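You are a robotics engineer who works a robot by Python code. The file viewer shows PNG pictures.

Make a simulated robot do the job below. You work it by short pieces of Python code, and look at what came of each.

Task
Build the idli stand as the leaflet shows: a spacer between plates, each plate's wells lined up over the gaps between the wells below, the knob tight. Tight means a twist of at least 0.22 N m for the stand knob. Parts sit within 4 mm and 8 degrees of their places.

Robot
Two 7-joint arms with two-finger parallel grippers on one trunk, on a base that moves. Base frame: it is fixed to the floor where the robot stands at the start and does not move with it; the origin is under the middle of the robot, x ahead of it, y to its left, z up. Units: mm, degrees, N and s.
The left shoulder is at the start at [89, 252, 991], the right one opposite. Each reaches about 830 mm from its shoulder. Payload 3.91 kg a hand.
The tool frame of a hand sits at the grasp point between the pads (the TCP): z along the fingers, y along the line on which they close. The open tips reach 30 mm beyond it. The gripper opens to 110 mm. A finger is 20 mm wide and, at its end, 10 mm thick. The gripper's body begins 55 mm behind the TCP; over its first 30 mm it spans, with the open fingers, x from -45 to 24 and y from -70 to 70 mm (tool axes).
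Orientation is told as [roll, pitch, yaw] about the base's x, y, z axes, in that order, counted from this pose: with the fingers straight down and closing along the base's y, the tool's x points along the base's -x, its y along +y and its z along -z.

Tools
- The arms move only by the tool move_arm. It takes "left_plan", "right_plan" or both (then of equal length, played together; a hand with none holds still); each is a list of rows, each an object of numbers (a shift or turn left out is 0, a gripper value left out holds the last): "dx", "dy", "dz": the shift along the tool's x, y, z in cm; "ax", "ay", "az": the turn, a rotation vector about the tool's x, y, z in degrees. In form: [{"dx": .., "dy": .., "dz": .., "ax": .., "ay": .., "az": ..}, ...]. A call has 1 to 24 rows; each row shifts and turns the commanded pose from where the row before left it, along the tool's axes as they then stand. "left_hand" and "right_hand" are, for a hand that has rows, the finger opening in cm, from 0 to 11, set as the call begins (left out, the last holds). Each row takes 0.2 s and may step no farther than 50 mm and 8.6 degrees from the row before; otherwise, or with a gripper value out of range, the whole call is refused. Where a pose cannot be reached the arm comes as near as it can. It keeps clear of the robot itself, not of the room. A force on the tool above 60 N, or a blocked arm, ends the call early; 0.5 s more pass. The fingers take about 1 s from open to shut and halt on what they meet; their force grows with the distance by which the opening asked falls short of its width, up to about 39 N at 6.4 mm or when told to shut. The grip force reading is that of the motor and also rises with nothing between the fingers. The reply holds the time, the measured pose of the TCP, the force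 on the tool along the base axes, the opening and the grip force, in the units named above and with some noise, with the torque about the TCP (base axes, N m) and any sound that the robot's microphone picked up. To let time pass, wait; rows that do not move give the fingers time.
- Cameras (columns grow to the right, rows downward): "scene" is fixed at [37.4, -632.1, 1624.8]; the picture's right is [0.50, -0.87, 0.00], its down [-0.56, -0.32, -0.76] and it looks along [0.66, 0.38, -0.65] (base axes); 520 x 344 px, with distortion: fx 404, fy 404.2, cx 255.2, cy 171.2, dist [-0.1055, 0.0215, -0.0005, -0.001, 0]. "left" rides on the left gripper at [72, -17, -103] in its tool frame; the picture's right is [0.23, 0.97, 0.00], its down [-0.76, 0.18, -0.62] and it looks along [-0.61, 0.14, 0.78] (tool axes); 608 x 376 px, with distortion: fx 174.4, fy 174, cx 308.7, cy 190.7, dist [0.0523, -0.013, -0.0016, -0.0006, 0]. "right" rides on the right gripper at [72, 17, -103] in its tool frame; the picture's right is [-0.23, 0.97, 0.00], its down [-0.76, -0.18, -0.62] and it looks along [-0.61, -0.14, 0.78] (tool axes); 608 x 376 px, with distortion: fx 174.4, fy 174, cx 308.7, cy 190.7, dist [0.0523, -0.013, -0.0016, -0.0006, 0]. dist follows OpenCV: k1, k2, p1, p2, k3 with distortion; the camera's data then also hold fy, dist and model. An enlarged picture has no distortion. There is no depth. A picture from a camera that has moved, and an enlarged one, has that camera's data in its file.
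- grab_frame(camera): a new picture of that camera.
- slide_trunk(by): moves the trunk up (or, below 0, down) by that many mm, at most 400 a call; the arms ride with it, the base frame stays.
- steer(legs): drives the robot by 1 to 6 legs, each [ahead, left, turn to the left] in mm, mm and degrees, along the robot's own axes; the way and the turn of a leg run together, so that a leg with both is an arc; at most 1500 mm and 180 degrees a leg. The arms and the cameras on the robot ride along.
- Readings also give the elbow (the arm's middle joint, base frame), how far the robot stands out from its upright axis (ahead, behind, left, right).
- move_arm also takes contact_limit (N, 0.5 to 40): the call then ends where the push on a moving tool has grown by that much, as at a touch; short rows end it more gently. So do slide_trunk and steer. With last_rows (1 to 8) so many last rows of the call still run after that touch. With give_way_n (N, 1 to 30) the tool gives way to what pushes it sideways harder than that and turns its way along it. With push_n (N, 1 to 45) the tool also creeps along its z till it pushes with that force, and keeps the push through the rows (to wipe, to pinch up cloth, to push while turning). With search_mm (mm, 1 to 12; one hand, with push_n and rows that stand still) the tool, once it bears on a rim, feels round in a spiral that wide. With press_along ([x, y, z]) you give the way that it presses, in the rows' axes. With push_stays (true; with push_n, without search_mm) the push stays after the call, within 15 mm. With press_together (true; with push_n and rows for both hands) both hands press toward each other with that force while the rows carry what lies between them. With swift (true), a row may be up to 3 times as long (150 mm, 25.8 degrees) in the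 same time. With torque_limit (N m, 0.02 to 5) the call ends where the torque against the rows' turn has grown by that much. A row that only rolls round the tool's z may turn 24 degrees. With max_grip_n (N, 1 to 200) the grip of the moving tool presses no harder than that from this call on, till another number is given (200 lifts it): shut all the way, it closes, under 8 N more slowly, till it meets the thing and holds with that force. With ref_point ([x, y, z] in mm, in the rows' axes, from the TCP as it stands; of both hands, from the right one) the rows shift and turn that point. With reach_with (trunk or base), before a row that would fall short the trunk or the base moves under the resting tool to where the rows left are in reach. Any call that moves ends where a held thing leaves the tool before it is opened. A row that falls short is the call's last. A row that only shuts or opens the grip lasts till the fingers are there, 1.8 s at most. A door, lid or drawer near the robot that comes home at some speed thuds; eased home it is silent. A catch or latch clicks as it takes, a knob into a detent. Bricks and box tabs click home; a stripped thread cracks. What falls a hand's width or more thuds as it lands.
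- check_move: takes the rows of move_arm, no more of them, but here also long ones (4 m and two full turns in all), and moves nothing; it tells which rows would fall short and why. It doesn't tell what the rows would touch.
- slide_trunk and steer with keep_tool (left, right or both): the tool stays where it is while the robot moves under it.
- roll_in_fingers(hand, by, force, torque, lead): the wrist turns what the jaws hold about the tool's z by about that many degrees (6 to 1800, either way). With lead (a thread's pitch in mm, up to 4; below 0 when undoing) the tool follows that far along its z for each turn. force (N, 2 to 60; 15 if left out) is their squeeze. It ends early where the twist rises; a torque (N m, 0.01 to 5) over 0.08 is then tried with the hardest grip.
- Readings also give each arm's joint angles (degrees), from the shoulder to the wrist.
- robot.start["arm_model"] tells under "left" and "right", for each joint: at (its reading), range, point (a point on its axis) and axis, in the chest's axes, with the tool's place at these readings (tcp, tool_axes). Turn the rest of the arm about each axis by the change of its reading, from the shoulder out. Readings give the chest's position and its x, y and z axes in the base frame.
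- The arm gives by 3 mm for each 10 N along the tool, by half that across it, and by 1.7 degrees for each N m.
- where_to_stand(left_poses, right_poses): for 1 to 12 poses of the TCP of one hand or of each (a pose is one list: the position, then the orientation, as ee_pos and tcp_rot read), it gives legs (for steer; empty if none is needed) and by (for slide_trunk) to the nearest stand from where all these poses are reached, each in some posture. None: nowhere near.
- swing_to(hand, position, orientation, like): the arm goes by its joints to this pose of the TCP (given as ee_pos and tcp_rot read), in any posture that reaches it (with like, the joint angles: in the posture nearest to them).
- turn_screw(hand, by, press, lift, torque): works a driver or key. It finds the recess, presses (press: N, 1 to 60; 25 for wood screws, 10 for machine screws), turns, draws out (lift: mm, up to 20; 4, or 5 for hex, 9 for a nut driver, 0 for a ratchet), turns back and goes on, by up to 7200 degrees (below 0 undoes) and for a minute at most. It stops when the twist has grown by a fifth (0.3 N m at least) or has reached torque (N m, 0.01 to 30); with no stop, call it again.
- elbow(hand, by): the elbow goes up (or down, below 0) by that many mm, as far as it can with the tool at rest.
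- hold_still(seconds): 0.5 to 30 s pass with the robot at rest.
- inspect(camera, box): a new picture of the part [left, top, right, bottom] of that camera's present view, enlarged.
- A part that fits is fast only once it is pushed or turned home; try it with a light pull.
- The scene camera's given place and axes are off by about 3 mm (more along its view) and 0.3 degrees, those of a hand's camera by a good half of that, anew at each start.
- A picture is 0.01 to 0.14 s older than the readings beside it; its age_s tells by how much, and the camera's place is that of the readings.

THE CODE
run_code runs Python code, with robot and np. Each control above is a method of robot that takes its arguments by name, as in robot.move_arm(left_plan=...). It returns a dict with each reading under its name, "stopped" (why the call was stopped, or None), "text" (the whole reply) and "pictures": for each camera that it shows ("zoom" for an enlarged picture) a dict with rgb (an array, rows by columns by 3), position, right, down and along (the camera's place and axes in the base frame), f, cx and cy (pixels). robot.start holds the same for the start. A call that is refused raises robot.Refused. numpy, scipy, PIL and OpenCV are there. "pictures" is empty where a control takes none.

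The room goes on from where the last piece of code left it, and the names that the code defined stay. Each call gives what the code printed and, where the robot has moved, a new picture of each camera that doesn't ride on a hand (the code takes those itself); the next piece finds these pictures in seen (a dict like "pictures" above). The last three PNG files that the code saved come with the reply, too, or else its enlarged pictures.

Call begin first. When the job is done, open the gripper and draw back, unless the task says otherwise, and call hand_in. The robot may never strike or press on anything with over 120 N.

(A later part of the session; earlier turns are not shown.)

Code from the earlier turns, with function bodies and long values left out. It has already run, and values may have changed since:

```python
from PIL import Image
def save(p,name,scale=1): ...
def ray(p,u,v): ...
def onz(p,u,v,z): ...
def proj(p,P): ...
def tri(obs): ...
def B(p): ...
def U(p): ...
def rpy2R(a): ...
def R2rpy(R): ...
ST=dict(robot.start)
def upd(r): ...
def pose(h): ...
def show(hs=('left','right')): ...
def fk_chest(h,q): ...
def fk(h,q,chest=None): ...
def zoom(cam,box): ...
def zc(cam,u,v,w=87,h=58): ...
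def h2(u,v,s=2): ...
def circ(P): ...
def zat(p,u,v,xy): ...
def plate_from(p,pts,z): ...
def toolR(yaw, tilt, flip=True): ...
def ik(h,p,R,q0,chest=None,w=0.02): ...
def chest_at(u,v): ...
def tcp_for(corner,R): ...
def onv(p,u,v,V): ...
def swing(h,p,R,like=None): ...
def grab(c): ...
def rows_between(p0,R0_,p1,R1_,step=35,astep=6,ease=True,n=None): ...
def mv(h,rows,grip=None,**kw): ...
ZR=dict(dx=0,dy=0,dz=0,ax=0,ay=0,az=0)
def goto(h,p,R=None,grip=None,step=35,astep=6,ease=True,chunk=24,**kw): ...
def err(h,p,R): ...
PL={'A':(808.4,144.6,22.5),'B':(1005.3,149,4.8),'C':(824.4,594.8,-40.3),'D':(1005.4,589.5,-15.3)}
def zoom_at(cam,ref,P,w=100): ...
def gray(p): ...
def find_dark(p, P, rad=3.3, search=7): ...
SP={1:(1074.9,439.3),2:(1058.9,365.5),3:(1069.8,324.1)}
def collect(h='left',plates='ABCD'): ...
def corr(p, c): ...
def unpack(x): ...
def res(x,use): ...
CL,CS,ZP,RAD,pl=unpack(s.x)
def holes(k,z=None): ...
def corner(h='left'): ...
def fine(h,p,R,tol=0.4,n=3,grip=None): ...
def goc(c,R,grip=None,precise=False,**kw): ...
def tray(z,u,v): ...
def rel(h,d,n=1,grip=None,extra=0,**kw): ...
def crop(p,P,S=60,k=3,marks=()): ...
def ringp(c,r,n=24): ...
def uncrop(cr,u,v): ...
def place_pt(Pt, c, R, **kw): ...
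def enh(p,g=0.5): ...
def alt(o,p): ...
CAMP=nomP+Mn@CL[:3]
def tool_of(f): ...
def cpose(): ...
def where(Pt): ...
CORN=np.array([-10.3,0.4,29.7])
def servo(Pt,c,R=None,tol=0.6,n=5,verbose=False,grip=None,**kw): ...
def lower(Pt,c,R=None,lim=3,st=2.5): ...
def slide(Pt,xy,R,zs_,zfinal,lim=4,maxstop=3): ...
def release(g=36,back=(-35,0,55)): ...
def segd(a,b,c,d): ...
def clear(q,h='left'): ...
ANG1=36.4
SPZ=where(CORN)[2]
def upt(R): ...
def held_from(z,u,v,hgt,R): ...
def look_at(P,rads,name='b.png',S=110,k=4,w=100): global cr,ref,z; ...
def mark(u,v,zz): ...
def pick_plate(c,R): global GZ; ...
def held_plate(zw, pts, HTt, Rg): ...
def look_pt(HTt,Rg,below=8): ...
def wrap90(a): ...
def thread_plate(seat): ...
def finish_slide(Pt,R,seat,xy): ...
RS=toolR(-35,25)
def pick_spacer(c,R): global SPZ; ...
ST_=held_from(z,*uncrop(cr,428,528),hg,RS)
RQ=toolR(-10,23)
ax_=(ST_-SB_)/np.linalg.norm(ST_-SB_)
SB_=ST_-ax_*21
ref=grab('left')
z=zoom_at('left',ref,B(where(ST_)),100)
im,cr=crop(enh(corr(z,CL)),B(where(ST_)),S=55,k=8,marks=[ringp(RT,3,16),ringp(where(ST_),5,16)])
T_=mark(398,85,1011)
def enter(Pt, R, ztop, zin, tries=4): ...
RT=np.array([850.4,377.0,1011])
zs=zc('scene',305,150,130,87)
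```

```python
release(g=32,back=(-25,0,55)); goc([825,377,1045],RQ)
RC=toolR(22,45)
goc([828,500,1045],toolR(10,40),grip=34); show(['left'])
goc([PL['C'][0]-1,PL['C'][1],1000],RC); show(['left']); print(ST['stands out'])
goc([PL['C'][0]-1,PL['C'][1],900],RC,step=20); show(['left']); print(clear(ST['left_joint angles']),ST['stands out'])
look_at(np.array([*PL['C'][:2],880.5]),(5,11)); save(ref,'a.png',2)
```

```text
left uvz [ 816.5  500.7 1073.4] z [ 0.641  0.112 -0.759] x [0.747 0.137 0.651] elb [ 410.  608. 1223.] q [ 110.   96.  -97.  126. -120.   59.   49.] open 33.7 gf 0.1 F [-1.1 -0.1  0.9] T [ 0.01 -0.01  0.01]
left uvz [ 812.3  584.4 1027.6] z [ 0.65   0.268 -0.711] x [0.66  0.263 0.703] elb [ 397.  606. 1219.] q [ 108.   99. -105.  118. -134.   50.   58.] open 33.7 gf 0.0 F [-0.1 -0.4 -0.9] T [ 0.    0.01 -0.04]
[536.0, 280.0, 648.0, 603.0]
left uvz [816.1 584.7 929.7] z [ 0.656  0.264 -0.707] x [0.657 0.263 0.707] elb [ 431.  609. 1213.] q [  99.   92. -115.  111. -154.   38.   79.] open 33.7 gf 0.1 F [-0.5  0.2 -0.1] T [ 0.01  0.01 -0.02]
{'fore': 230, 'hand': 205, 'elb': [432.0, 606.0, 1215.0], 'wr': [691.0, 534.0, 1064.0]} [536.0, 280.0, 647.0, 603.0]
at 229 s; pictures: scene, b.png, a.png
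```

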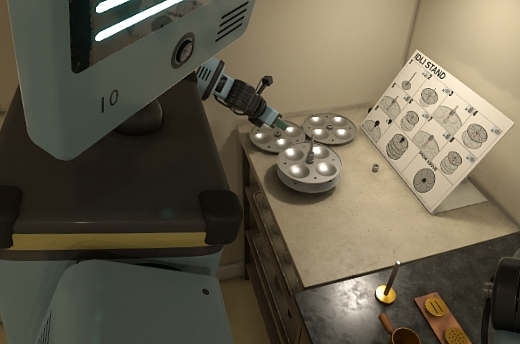

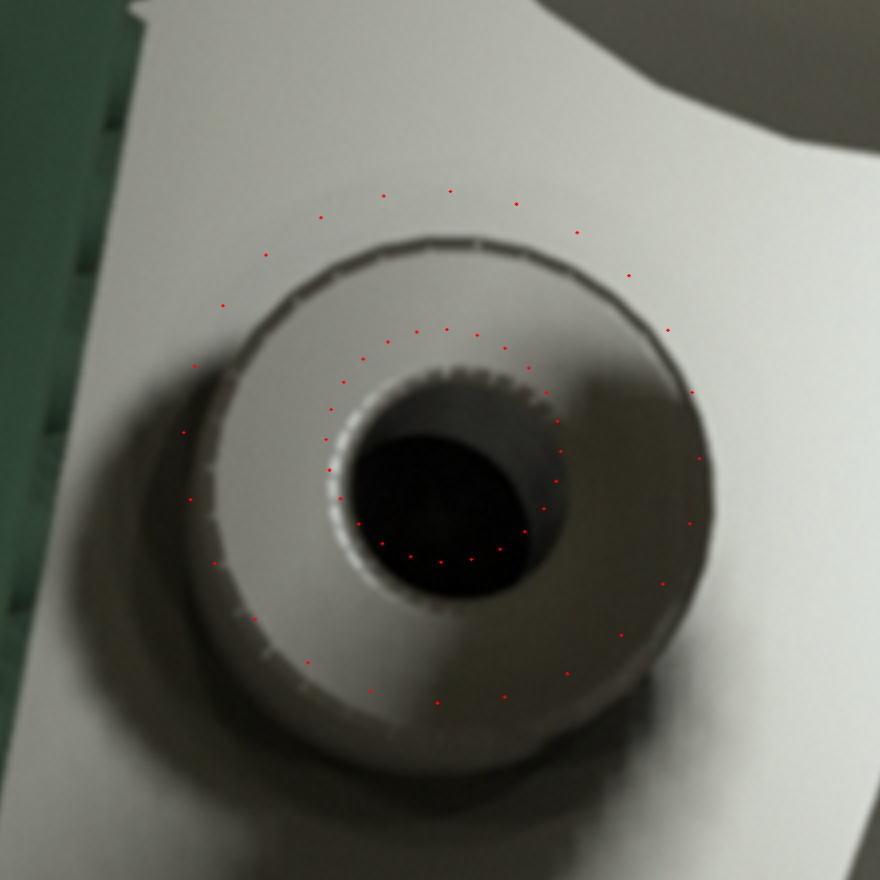

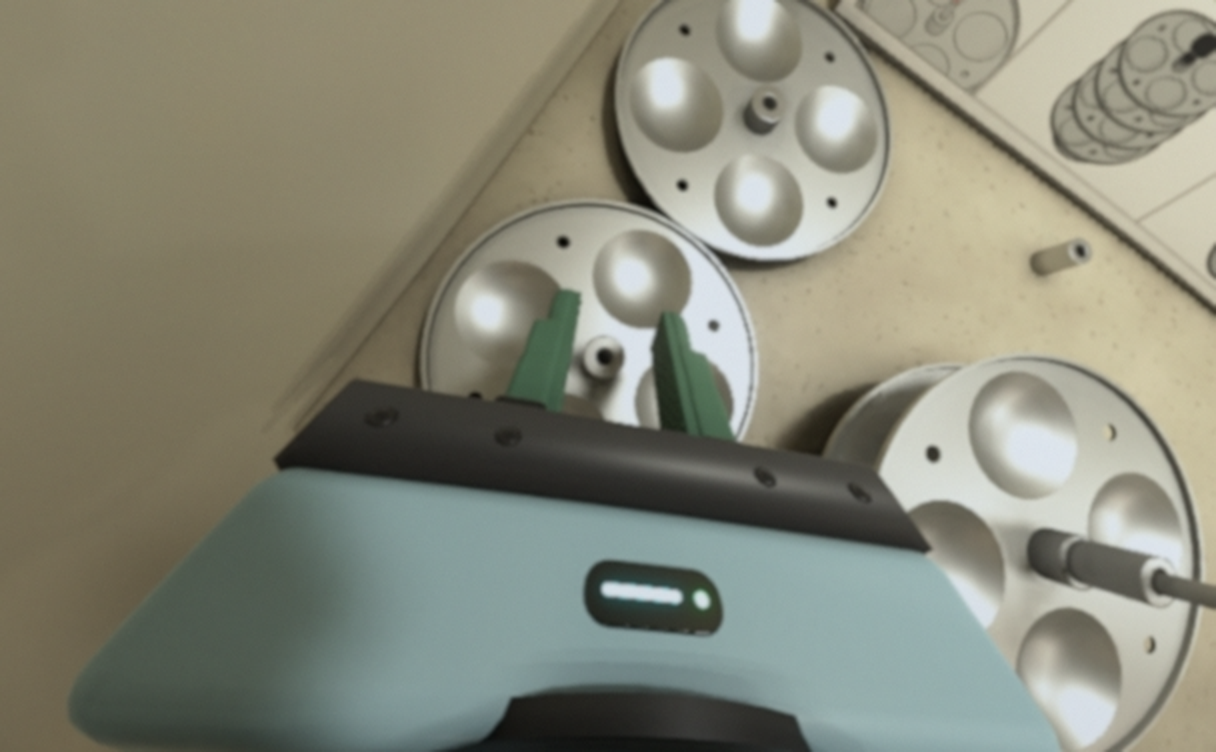

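```python
def pick_plate(c,R,away=(0,0)):
    print(servo(CORN,[c[0],c[1],885],R,tol=1.0))
    r=lower(CORN,[c[0],c[1],866],R,lim=3,st=1.0)
    rel('left',[0,0,0.8]); w=where(CORN); print('grip at',w.round(1),'off',(w[:2]-c[:2]).round(1))
    if np.linalg.norm(w[:2]-c[:2])>2.5 or w[2]>876.5: print('not gripped'); return False
    mv('left',[ZR]*3,grip=0); show(['left'])
    global GZ; GZ=where(CORN)[2]
    rel('left',[away[0],away[1],8],n=3); rel('left',[0,0,22],n=4,extra=1); upd(robot.hold_still(seconds=0.5)); show(['left'])
    return True
cC=mark(460,487,880.5); print(cC)
if pick_plate(cC,RC,away=(-6,0)):
    look_at(where(CORN)+[0,0,880.5-GZ],(5,11))
    zw=zoom_at('left',ref,B(where(CORN)+[20,5,0]),260); save(zw,'a.png',2)
```

```text
[827.39005323 588.47414524 880.5       ]
[827.12834064 588.07485114 885.5019825 ]
at [828.1 588.  872.6] F [-0.1 -0.6  0.5] T [ 0.03  0.04 -0.01] STOP
grip at [828.6 587.1 874.7] off [ 1.2 -1.4]
left uvz [814.8 582.9 903.1] z [ 0.657  0.266 -0.706] x [0.655 0.263 0.708] elb [ 443.  605. 1212.] q [  96.   89. -117.  109. -161.   36.   87.] open 19.6 gf 38.6 F [-0.1 -0.5  0.1] T [0.06 0.   0.04]
left uvz [807.9 583.  933.6] z [ 0.657  0.262 -0.707] x [0.656 0.264 0.707] elb [ 424.  604. 1218.] q [  97.   93. -113.  113. -154.   39.   79.] open 19.6 gf 39.0 F [-0.1 -0.6 -2.3] T [ 0.01  0.01 -0.05]
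at 239 s; pictures: scene, b.png, a.png
```

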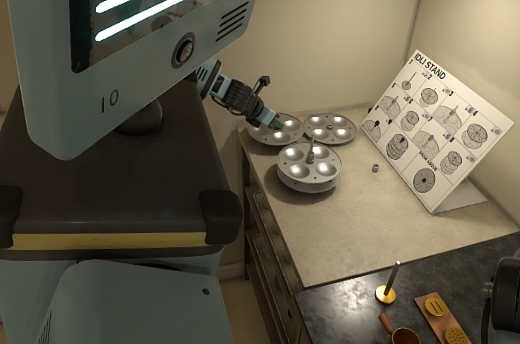

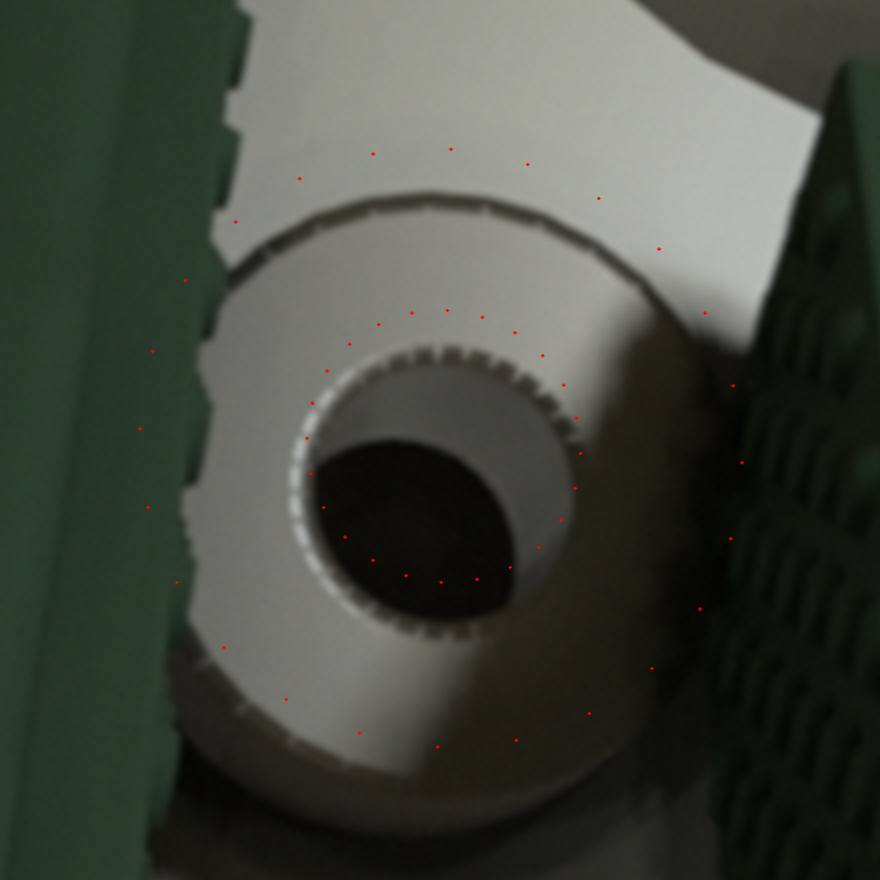

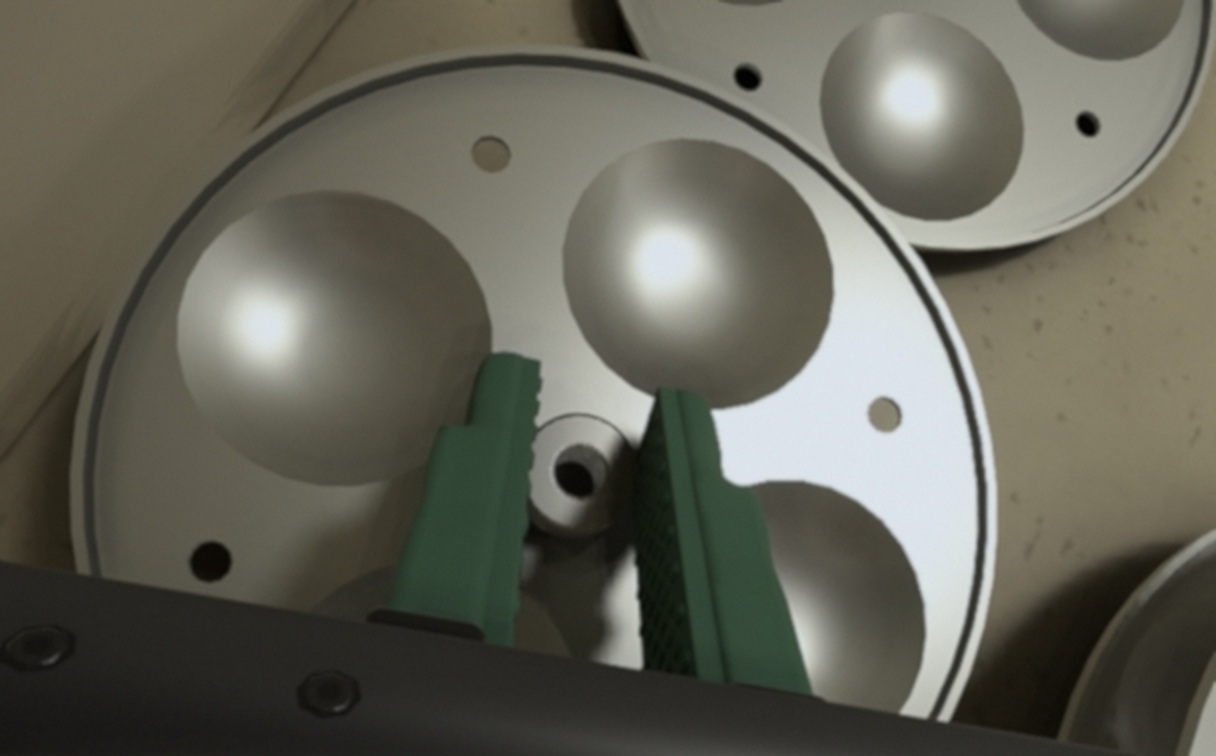

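```python
HT=held_from(z,*uncrop(cr,440,491),880.5-GZ,RC); a=held_plate(zw,[(491,153),(210,561),(884,414)],HT,RC); print(HT,a)
yaw=22+wrap90(ANG1-a); print(yaw); RP=toolR(yaw,45)
w=where(HT); place_pt(HT,[w[0],w[1]-5,1065],RC,step=18); show(['left']); place_pt(HT,[RT[0],RT[1],1065],RP,step=18); show(['left'])
LK=look_pt(HT,RP); place_pt(LK,RT,RP,step=10); print(servo(LK,RT,RP,tol=1.0,n=3)); show(['left'])
ref=grab('left'); z=zoom_at('left',ref,B(where(HT)),100)
im,cr=crop(enh(corr(z,CL)),B(where(HT)),S=55,k=8,marks=[ringp(RT,3,16),ringp(where(HT),5,16)]); Image.fromarray(im).save('a.png')
zw=zoom_at('left',ref,B(where(CORN)+[20,5,0]),260); save(zw,'b.png',2)
```

```text
radii [69.4 68.9 69.2] angles [ 45.2 135.3 -44.5]
[-7.80598015  0.53827829 24.82130291] -44.66812198626904
13.068121986269034
left uvz [ 807.8  577.3 1087.5] z [ 0.657  0.261 -0.707] x [0.656 0.264 0.707] elb [ 384.  604. 1225.] q [ 107.  101.  -93.  121. -125.   58.   53.] open 19.6 gf 39.2 F [ 0.1 -0.1 -1.3] T [0.03 0.03 0.  ]
left uvz [ 840.1  375.3 1085.3] z [ 0.687  0.168 -0.707] x [0.688 0.161 0.707] elb [ 524.  590. 1234.] q [ 109.   77.  -96.  135. -135.   76.   78.] open 19.6 gf 38.9 F [-0.7  1.  -1.5] T [-0.01  0.04  0.01]
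[ 849.90548812  377.19336467 1011.0192342 ]
left uvz [ 833.   375.3 1054.7] z [ 0.692  0.158 -0.705] x [0.687 0.157 0.71 ] elb [ 520.  593. 1221.] q [ 104.   78.  -97.  136. -141.   73.   81.] open 19.6 gf 38.9 F [ 0.1  0.8 -1.7] T [0.02 0.05 0.04]
at 248 s; pictures: scene, a.png, b.png
```

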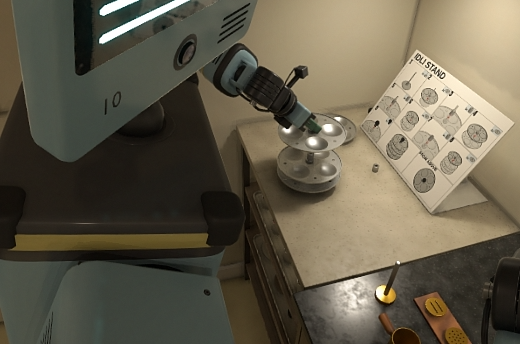

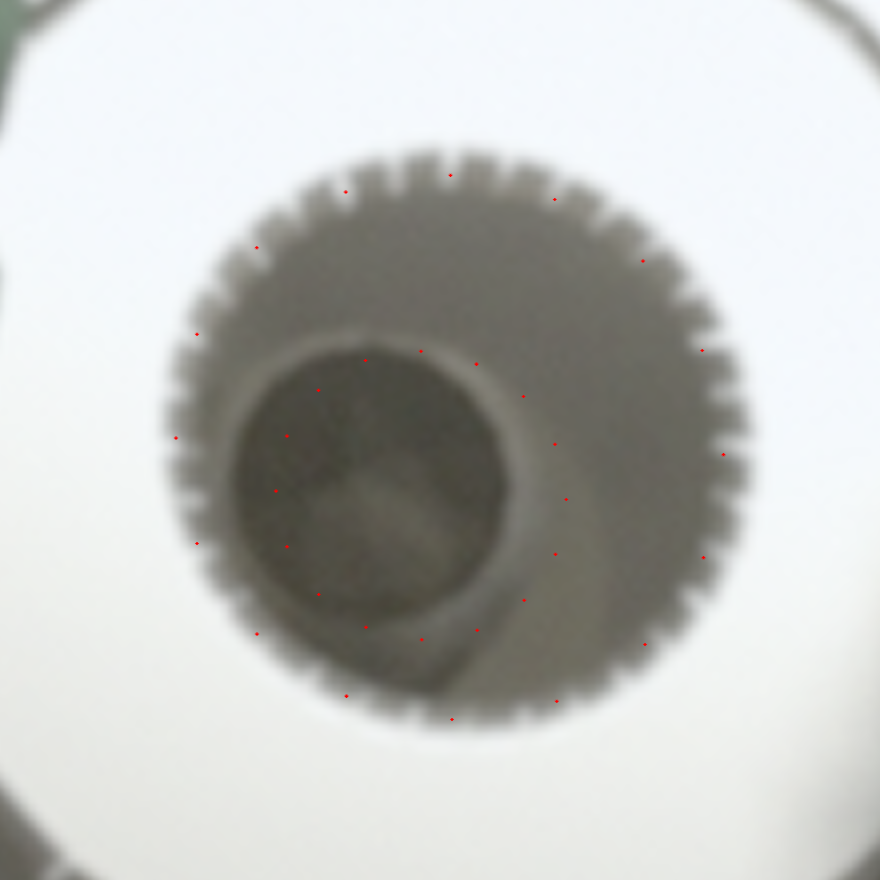

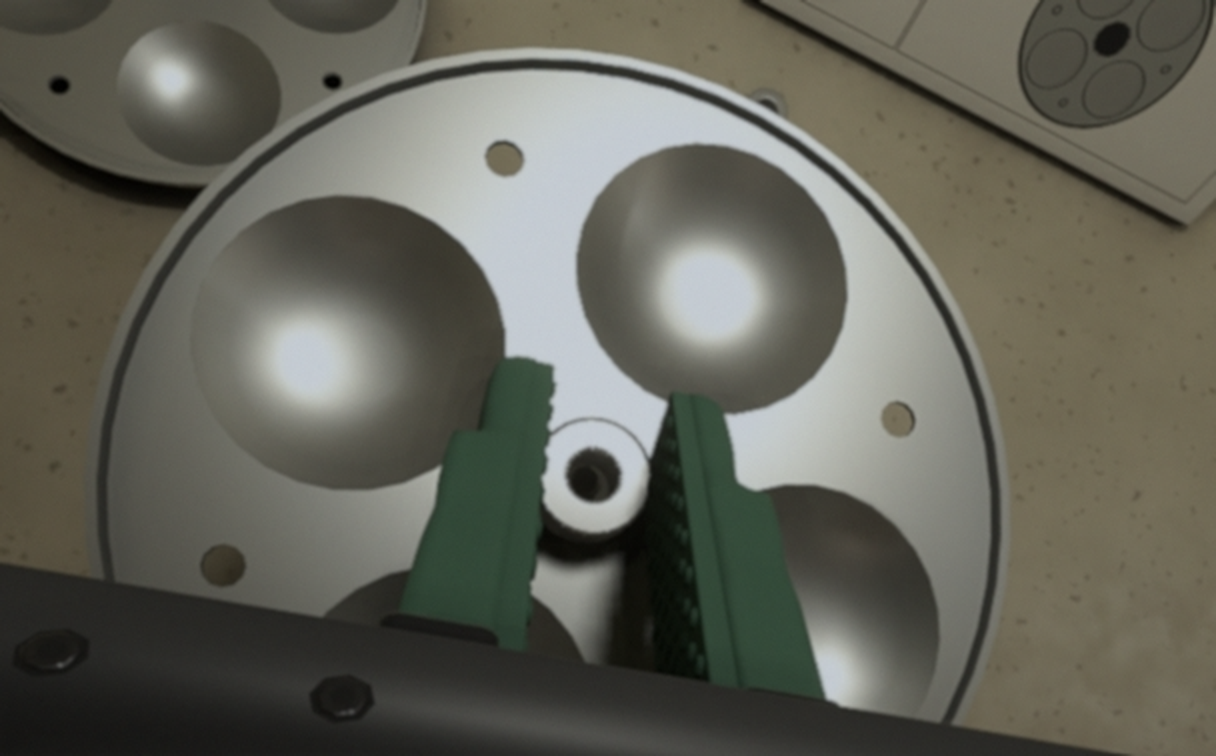

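```python
T_=mark(370,484,1011); print(T_); RT=T_*0.7+RT*0.3
HT=held_from(z,*uncrop(cr,458,440),880.5-GZ,RP)
if enter(HT,RP,1023,0):
    finish_slide(HT,RP,963,RT)
zs=zc('scene',305,150,130,87); save(zs,'c.png',2)
```

```text
[ 850.17561513  378.04457704 1011.        ]
servo [ 849.7  377.8 1025.5]
at [ 848.9  376.8 1015.7] F [ 0.5 -0.2 -1.6] T [ 0.02  0.04 -0.03] 
at [ 851.5  377.8 1006.8] F [-0.1 -0.  -0.2] T [-0.01 -0.01  0.02] STOP
at [ 851.7  377.7 1006.2] F [-1.3 -1.4 -0.4] T [-0.03  0.01  0.02] STOP
at [ 851.4  377.7 1006. ] F [-0.4 -0.6 -0.9] T [-0.05  0.04 -0.02] STOP
at [849.2 378.6 985.2] F [ 0.2 -0.2 -1.5] T [-0.03  0.03 -0.03] 
at [851.3 378.  970.3] F [-0.6 -0.3 -1.7] T [-0.01  0.01  0.  ] 
at [852.3 376.3 963. ] F [-0.  -0.6  0.6] T [0.01 0.   0.01] STOP
at [851.  377.2 961.4] F [ 0.8  0.7 -0.3] T [ 0.01 -0.03  0.  ] STOP
at [851.4 377.  961.4] F [-0.2  0.6  0.8] T [0.04 0.   0.  ] STOP
left uvz [837.4 375.4 984.9] z [ 0.689  0.159 -0.707] x [0.689 0.159 0.707] elb [ 529.  584. 1200.] q [  93.   75. -100.  132. -153.   68.   87.] open 19.6 gf 39.3 F [-0.2  0.6  0.8] T [0.04 0.   0.  ]
STOPPED stopped in row 5 (left hand): the force on the tool changed by as much as was asked; the commanded pose now lies on the row's line, as far along as the tool got
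at 265 s; pictures: scene, c.png
```

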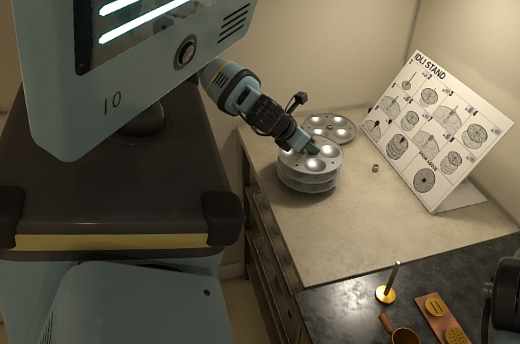

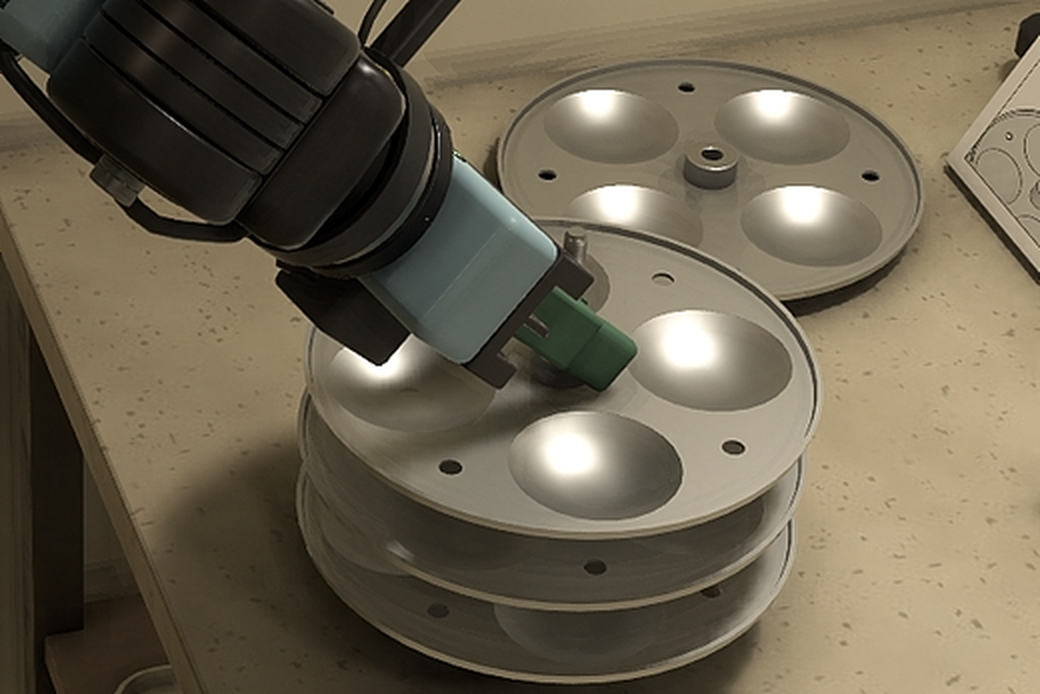

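```python
release(); goc([825,377,1050],RP)
zs=zc('scene',309,155,110,73); save(zs,'c.png',2)
RS=toolR(-30,28)
goc([1020,380,1045],RS,grip=30); show(['left']); print(clear(ST['left_joint angles']))
goc([SP[2][0]-5,SP[2][1],950],RS); show(['left']); c_=clear(ST['left_joint angles']); print(c_)
if c_['fore']>140:
    goc([SP[2][0]+1,SP[2][1],897],RS,step=15); show(['left']); print(clear(ST['left_joint angles']))
look_at(SP[2],(5,9))
```

```text
left uvz [1016.5  383.2 1076.7] z [ 0.409 -0.234 -0.882] x [ 0.765 -0.438  0.471] elb [ 645.  518. 1235.] q [106.  52. -88.  75. -86.  65.  -8.] open 29.8 gf 0.1 F [-0.  -0.1 -0.8] T [0.01 0.03 0.02]
{'fore': 243, 'hand': 190, 'elb': [645.0, 518.0, 1233.0], 'wr': [940.0, 427.0, 1245.0]}
left uvz [1045.5  364.5  981.2] z [ 0.409 -0.233 -0.882] x [ 0.766 -0.437  0.471] elb [ 674.  489. 1190.] q [ 96.  45. -89.  65. -88.  55. -11.] open 29.8 gf 0.0 F [ 0.1  0.9 -0.2] T [ 0.01  0.01 -0.03]
{'fore': 163, 'hand': 164, 'elb': [671.0, 487.0, 1191.0], 'wr': [967.0, 409.0, 1150.0]}
left uvz [1052.8  360.   928.3] z [ 0.405 -0.238 -0.883] x [ 0.763 -0.444  0.469] elb [ 679.  468. 1164.] q [ 91.  41. -89.  58. -87.  51. -16.] open 29.8 gf 0.1 F [ 0.2  0.5 -0.2] T [-0.01 -0.02  0.04]
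{'fore': 122, 'hand': 151, 'elb': [681.0, 469.0, 1164.0], 'wr': [975.0, 406.0, 1097.0]}
at 274 s; pictures: scene, c.png, b.png
```

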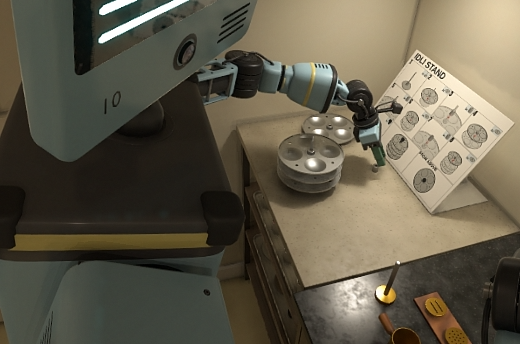

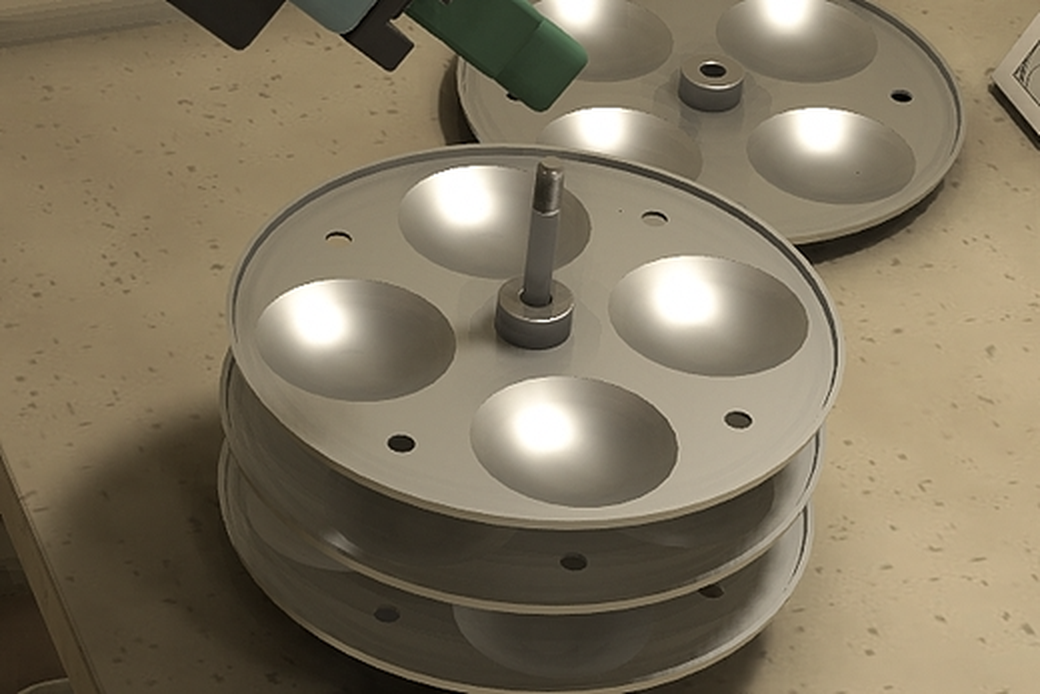

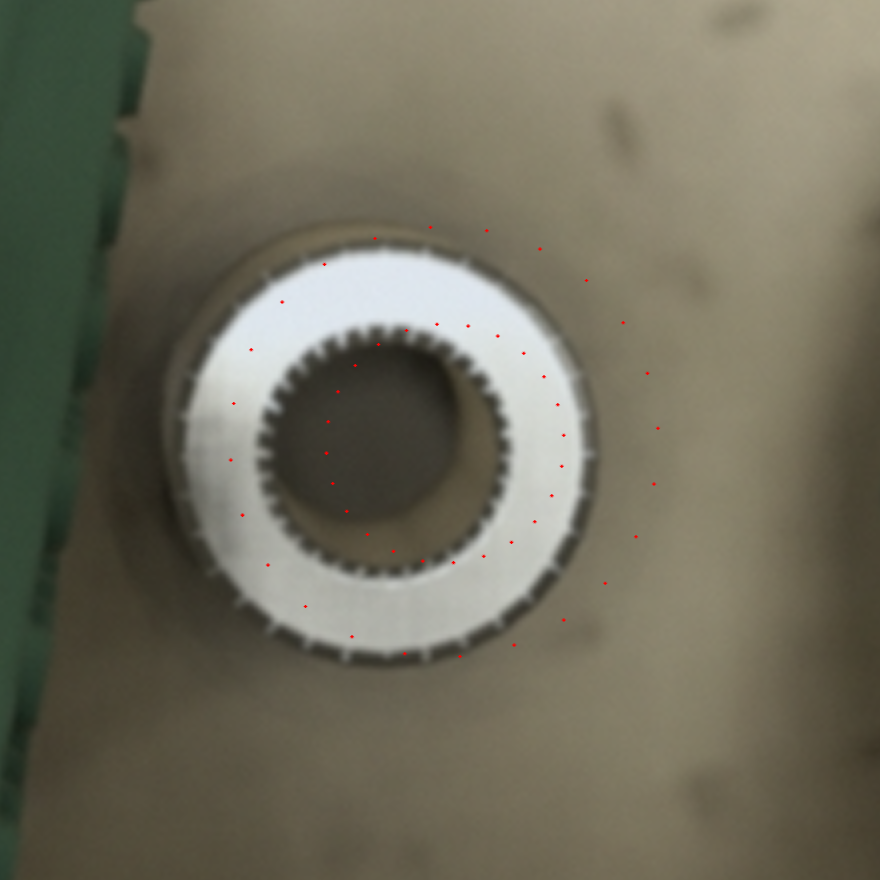

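```python
print(plate_from(corr(zs,CS),[h2(*x) for x in [(339,237),(654,217),(738,419),(401,443)]],952.5))
c2=mark(384,453,877); print(c2); c2[:2]-=1.5*np.array([np.cos(np.radians(-30)),np.sin(np.radians(-30))])
if pick_spacer(c2,RS): look_at(where(CORN)+[0,0,877-SPZ],(5,9))
```

```text
(array([851.64570104, 378.47196029, 952.5       ]), np.float64(36.16959464451022), array([68.67509116, 68.65732586, 68.62151555, 68.87688141]))
[1055.76961937  362.84282849  877.        ]
[1054.63818977  362.6331238   885.25153816]
at [1056.9  363.1  864.7] F [ 0.3 -0.1  0.8] T [-0.01  0.02  0.01] 
[1054.04098141  363.69553528  862.64482651]
{'fore': 98, 'hand': 135, 'elb': [679.0, 465.0, 1148.0], 'wr': [970.0, 412.0, 1063.0]}
left uvz [1050.3  367.8  895.2] z [ 0.409 -0.233 -0.882] x [ 0.765 -0.44   0.471] elb [ 679.  464. 1146.] q [ 88.  40. -88.  56. -87.  48. -18.] open 15.7 gf 39.2 F [0.3 0.3 0.6] T [0.03 0.01 0.01]
left uvz [1048.4  367.3  919.8] z [ 0.407 -0.234 -0.883] x [ 0.765 -0.44   0.469] elb [ 676.  472. 1160.] q [ 91.  42. -91.  59. -86.  49. -16.] open 15.7 gf 39.1 F [ 0.2  0.1 -0.5] T [ 0.01  0.01 -0.03]
at 282 s; pictures: scene, b.png
```

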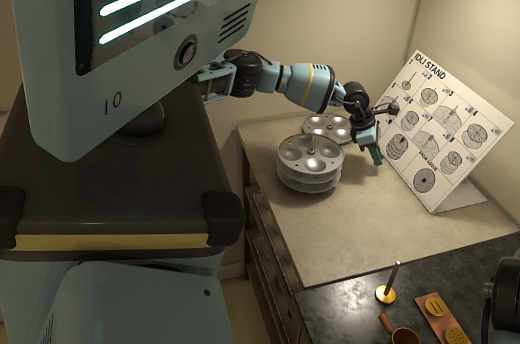

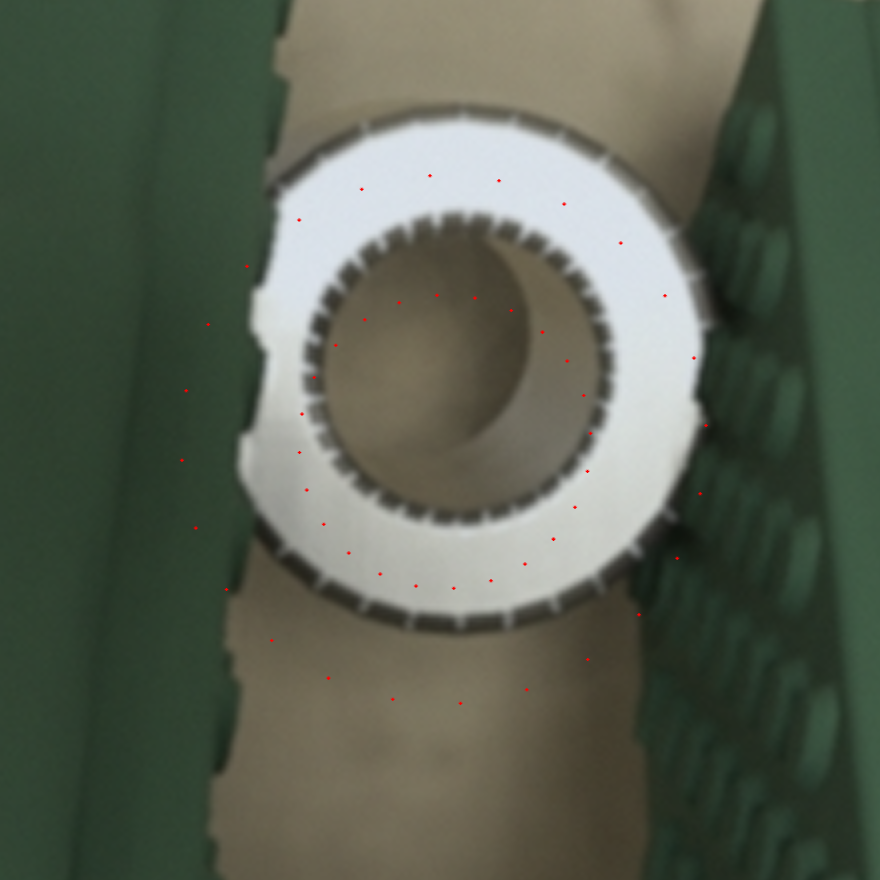

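```python
hg=877-SPZ; ST_=held_from(z,*uncrop(cr,459,369),hg,RS); SB_=held_from(z,*uncrop(cr,407,331),hg-19.5,RS)
ax_=(ST_-SB_)/np.linalg.norm(ST_-SB_); tl=np.degrees(np.arctan2(ax_[0],-ax_[2])); print(U(RS@(ST_-SB_)),tl)
RQ=toolR(-10,tl); SB_=ST_-ax_*20
goc([1045,365,1060],RS); goc([900,375,1060],RQ); show(['left'])
mid=(ST_+SB_)/2; dr=(mid-CAMP)/np.linalg.norm(mid-CAMP); LK=mid+dr*(17/(dr@-ax_))
place_pt(LK,RT+[0,0,4],RQ,step=20); print(servo(LK,RT,RQ,tol=1.0)); show(['left'])
ref=grab('left'); z=zoom_at('left',ref,B(where(ST_)),100)
im,cr=crop(enh(corr(z,CL)),B(where(ST_)),S=55,k=8,marks=[ringp(RT,3,16),ringp(where(ST_),5,16)]); Image.fromarray(im).save('a.png')
```

```text
[-0.08832928  0.02798776 19.5       ] 27.734122216994336
left uvz [ 890.7  377.7 1088.1] z [ 0.461 -0.087 -0.883] x [ 0.869 -0.155  0.469] elb [ 558.  580. 1242.] q [ 110.   70.  -91.  113. -102.   69.   34.] open 15.7 gf 39.5 F [ 0.1  0.1 -0.3] T [-0.01  0.01  0.01]
[ 850.61557131  376.989949   1011.20184456]
left uvz [ 844.3  380.4 1055.3] z [ 0.462 -0.083 -0.883] x [ 0.871 -0.147  0.469] elb [ 517.  590. 1226.] q [ 105.   78.  -92.  123. -108.   66.   39.] open 15.7 gf 38.8 F [ 0.4 -0.3 -0.2] T [ 0.02 -0.04 -0.03]
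at 288 s; pictures: scene, a.png
```

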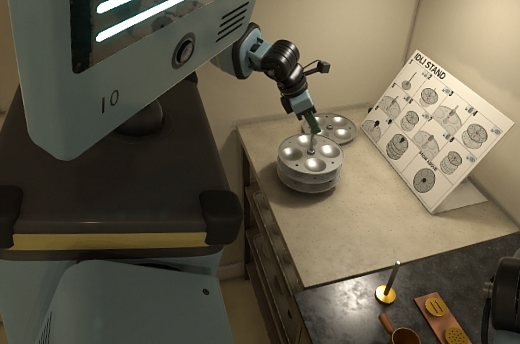

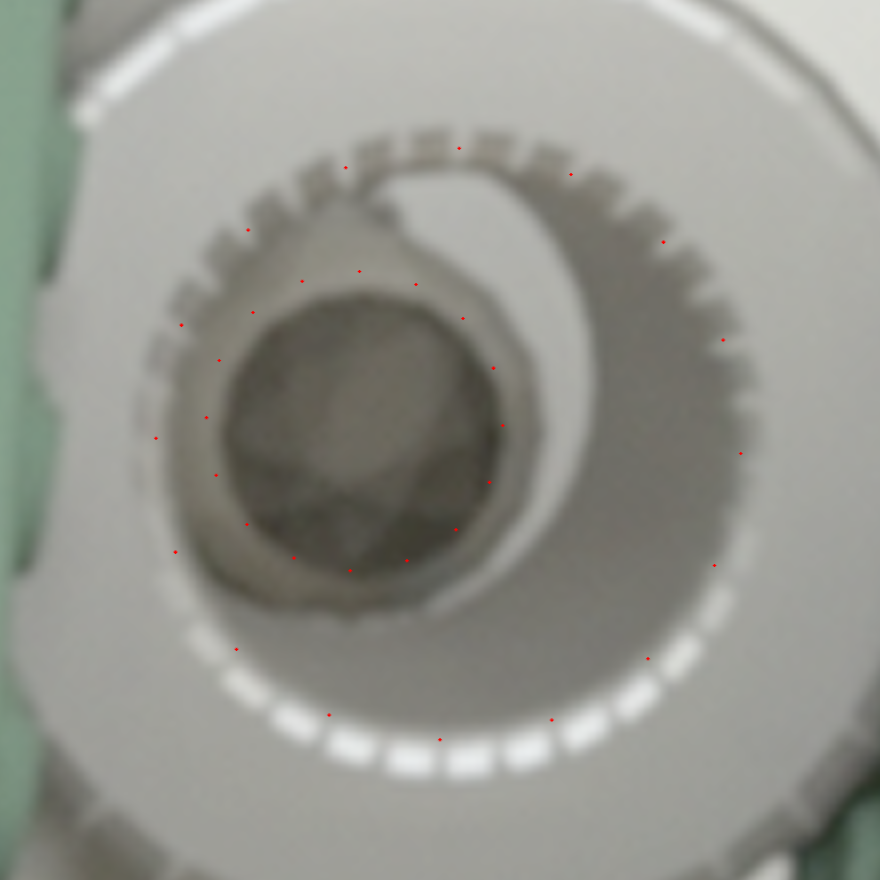

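```python
RT=mark(362,436,1011); print(RT)
ok=enter(SB_,RQ,1010.5,0)
if ok: finish_slide(SB_,RQ,963,RT)
zs=zc('scene',305,145,130,87); save(zs,'c.png',2)
```

```text
[ 849.94757559  377.56727534 1011.        ]
servo [ 850.2  377.4 1013.6]
at [ 849.5  377.3 1003.3] F [-0.4 -0.8 -0.4] T [ 0.04  0.01 -0.01] 
at [851.3 378.6 986.3] F [ 1.2  0.1 -0.2] T [-0.01  0.02  0.  ] 
at [850.6 377.9 969. ] F [ 1.5 -0.4 -0.1] T [ 0.02 -0.06  0.  ] 
at [849.7 377.3 963.3] F [ 0.6 -0.1  1.3] T [ 0.03 -0.01  0.  ] STOP
at [848.9 377.2 964.7] F [ 1.  -0.4  0.5] T [ 0.01 -0.06  0.01] STOP
at [848.9 378.1 962.9] F [3.9 0.8 0.3] T [ 0.04 -0.12  0.03] STOP
at [850.1 376.7 963.1] F [ 2.2 -0.5  0.2] T [-0.04 -0.11 -0.01] STOP
left uvz [840.3 378.5 999.4] z [ 0.462 -0.086 -0.883] x [ 0.869 -0.155  0.469] elb [ 520.  592. 1218.] q [ 100.   77.  -96.  122. -115.   59.   42.] open 15.7 gf 39.1 F [ 2.2 -0.5  0.2] T [-0.04 -0.11 -0.01]
STOPPED stopped in row 4 (left hand): the force on the tool changed by as much as was asked; the commanded pose now lies on the row's line, as far along as the tool got
at 300 s; pictures: scene, c.png
```

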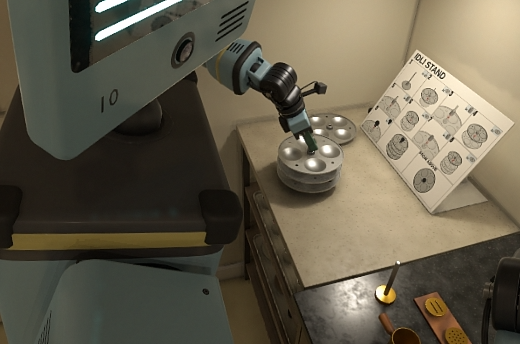

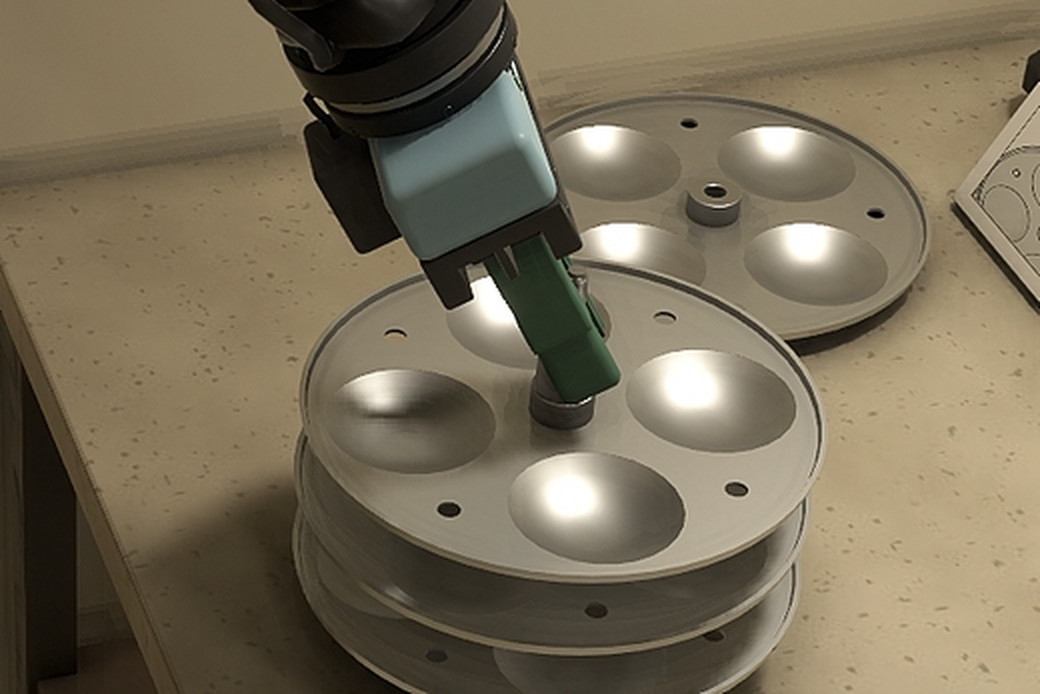

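```python
release(g=32,back=(-25,0,55)); goc([830,380,1055],RQ)
zs=zc('scene',309,155,110,73); save(zs,'c.png',2)
RD=toolR(3,42)
goc([980,570,1050],RD,grip=34); show(['left']); print(ST['stands out'])
goc([PL['D'][0]-2,PL['D'][1],960],RD); show(['left']); print(clear(ST['left_joint angles']),ST['stands out'])
goc([PL['D'][0]-2,PL['D'][1],900],RD,step=20); show(['left']); print(clear(ST['left_joint angles']),ST['stands out'])
look_at(np.array([*PL['D'][:2],880.5]),(5,11)); save(ref,'a.png',2)
```

```text
left uvz [ 964.6  570.7 1080.2] z [ 0.672  0.042 -0.74 ] x [0.738 0.044 0.673] elb [ 530.  587. 1227.] q [ 102.   75.  -88.   86. -103.   48.   18.] open 33.7 gf 0.1 F [-0.4 -0.5 -0.7] T [0.   0.01 0.03]
[606.0, 280.0, 630.0, 603.0]
left uvz [996.2 587.4 990.1] z [ 0.67   0.032 -0.742] x [0.741 0.035 0.67 ] elb [ 571.  568. 1201.] q [ 94.  67. -93.  71. -97.  35.  11.] open 33.7 gf 0.0 F [-1.1  1.2 -1.2] T [-0.04 -0.    0.02]
{'fore': 237, 'hand': 226, 'elb': [569.0, 569.0, 1201.0], 'wr': [870.0, 580.0, 1132.0]} [637.0, 280.0, 629.0, 603.0]
left uvz [994.4 585.3 929.4] z [ 0.67   0.033 -0.742] x [0.741 0.035 0.67 ] elb [ 578.  561. 1179.] q [ 87.  64. -94.  67. -97.  28.  10.] open 33.7 gf 0.1 F [-0.4  0.1 -1.5] T [-0.01 -0.01  0.  ]
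{'fore': 210, 'hand': 209, 'elb': [579.0, 561.0, 1178.0], 'wr': [868.0, 579.0, 1069.0]} [635.0, 280.0, 624.0, 603.0]
at 308 s; pictures: scene, c.png, b.png, a.png
```

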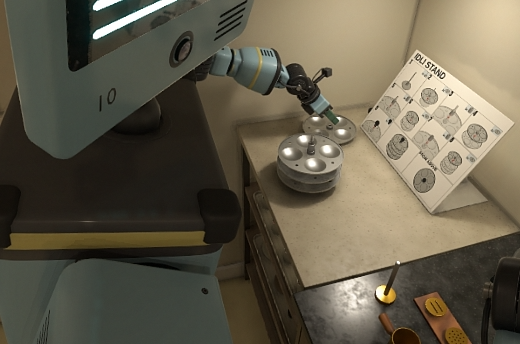

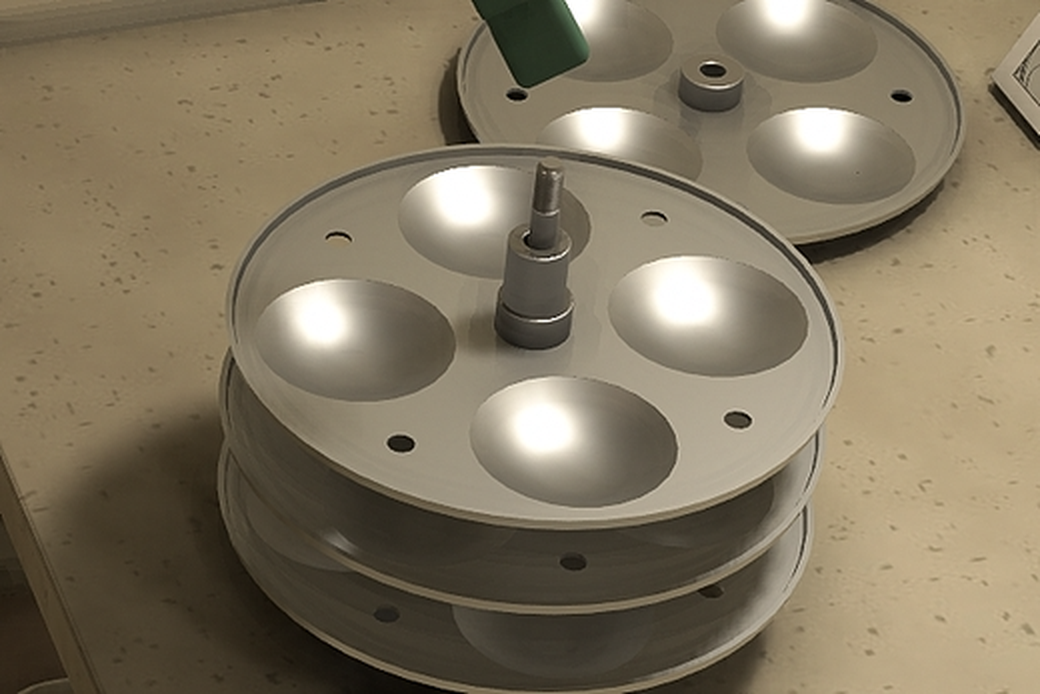

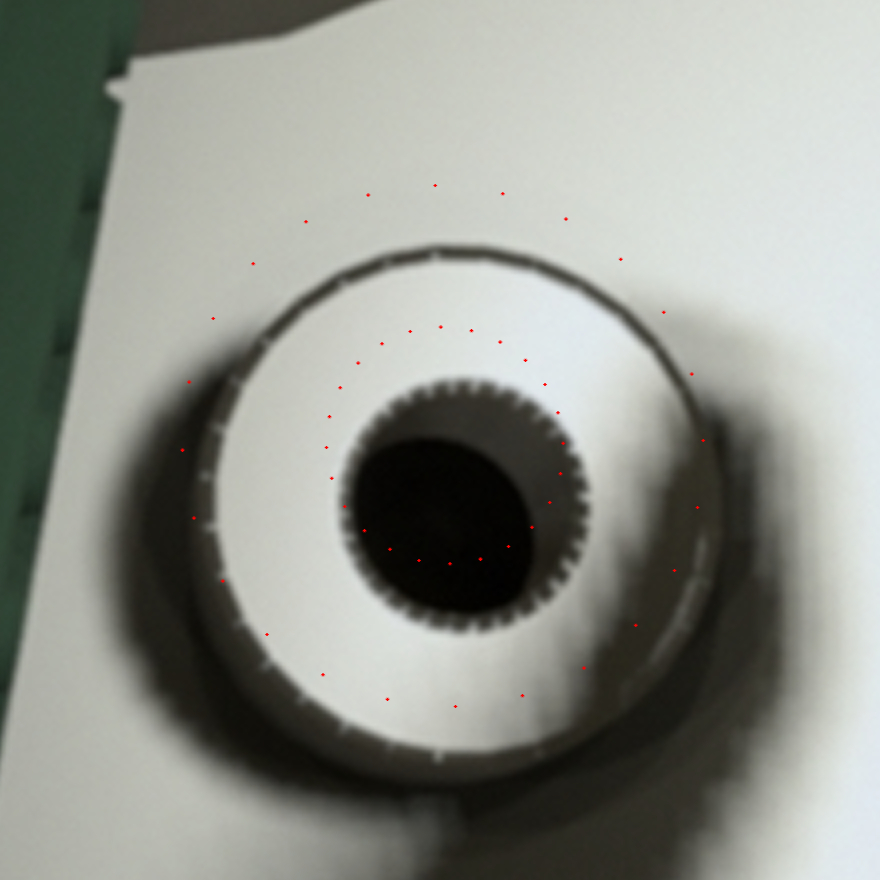

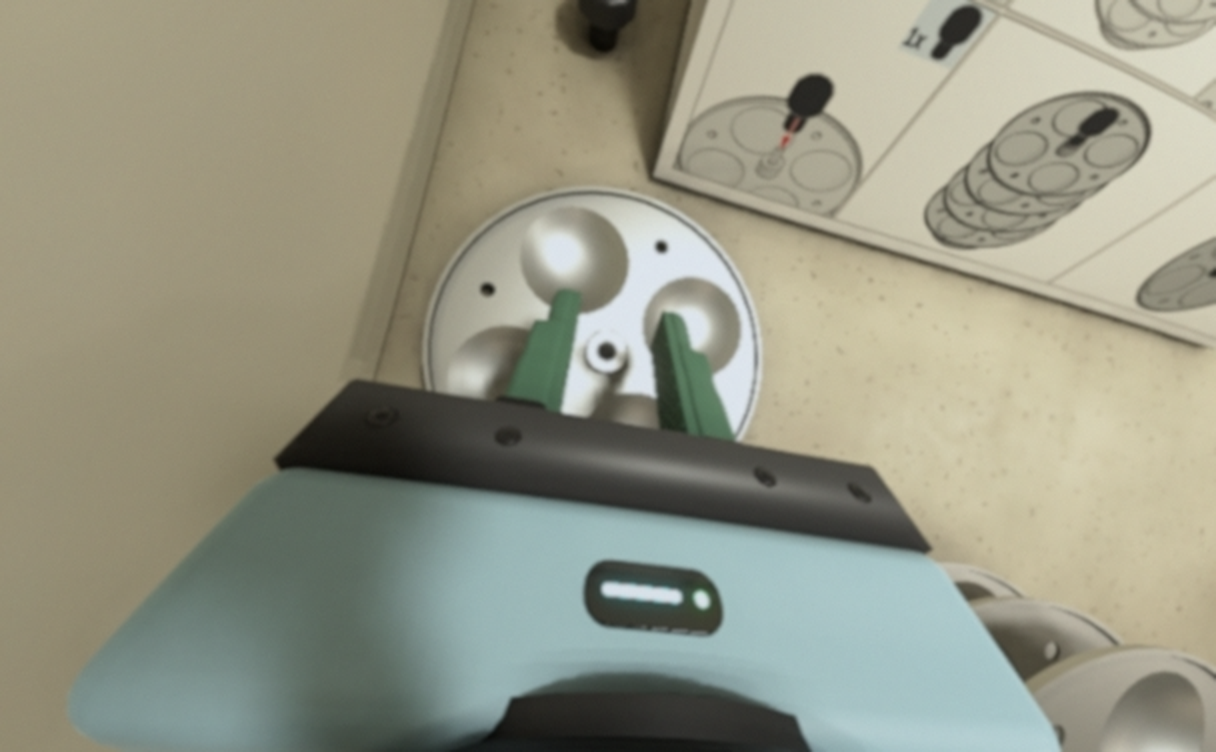

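```python
cD=mark(464,505,880.5); print(cD); cD[0]-=0.7
KZ2=zoom('left',[253,0,353,62])
if pick_plate(cD,RD):
    look_at(where(CORN)+[0,0,880.5-GZ],(5,11))
    zw=zoom_at('left',ref,B(where(CORN)+[20,0,0]),260); save(zw,'a.png',2)
save(enh(KZ2,.55),'c.png',2)
```

```text
[1006.08470357  584.61107614  880.5       ]
[1005.70590164  584.96813609  883.99613204]
at [1005.8  586.2  873.1] F [-0.5 -0.1  0.5] T [-0.05  0.01  0.02] STOP
grip at [1005.9  586.3  873.1] off [0.5 1.7]
left uvz [990.9 587.7 902.4] z [ 0.671  0.036 -0.741] x [0.74  0.037 0.672] elb [ 580.  553. 1166.] q [ 84.  63. -94.  64. -96.  24.  10.] open 19.7 gf 39.1 F [ 0.2  0.4 -0.4] T [-0.05  0.02 -0.06]
left uvz [990.7 585.8 935.2] z [ 0.669  0.037 -0.742] x [0.741 0.039 0.67 ] elb [ 574.  563. 1178.] q [ 87.  66. -93.  68. -98.  28.  12.] open 19.7 gf 38.8 F [-0.1 -0.  -0.9] T [-0.01  0.01 -0.02]
at 318 s; pictures: scene, b.png, a.png, c.png
```

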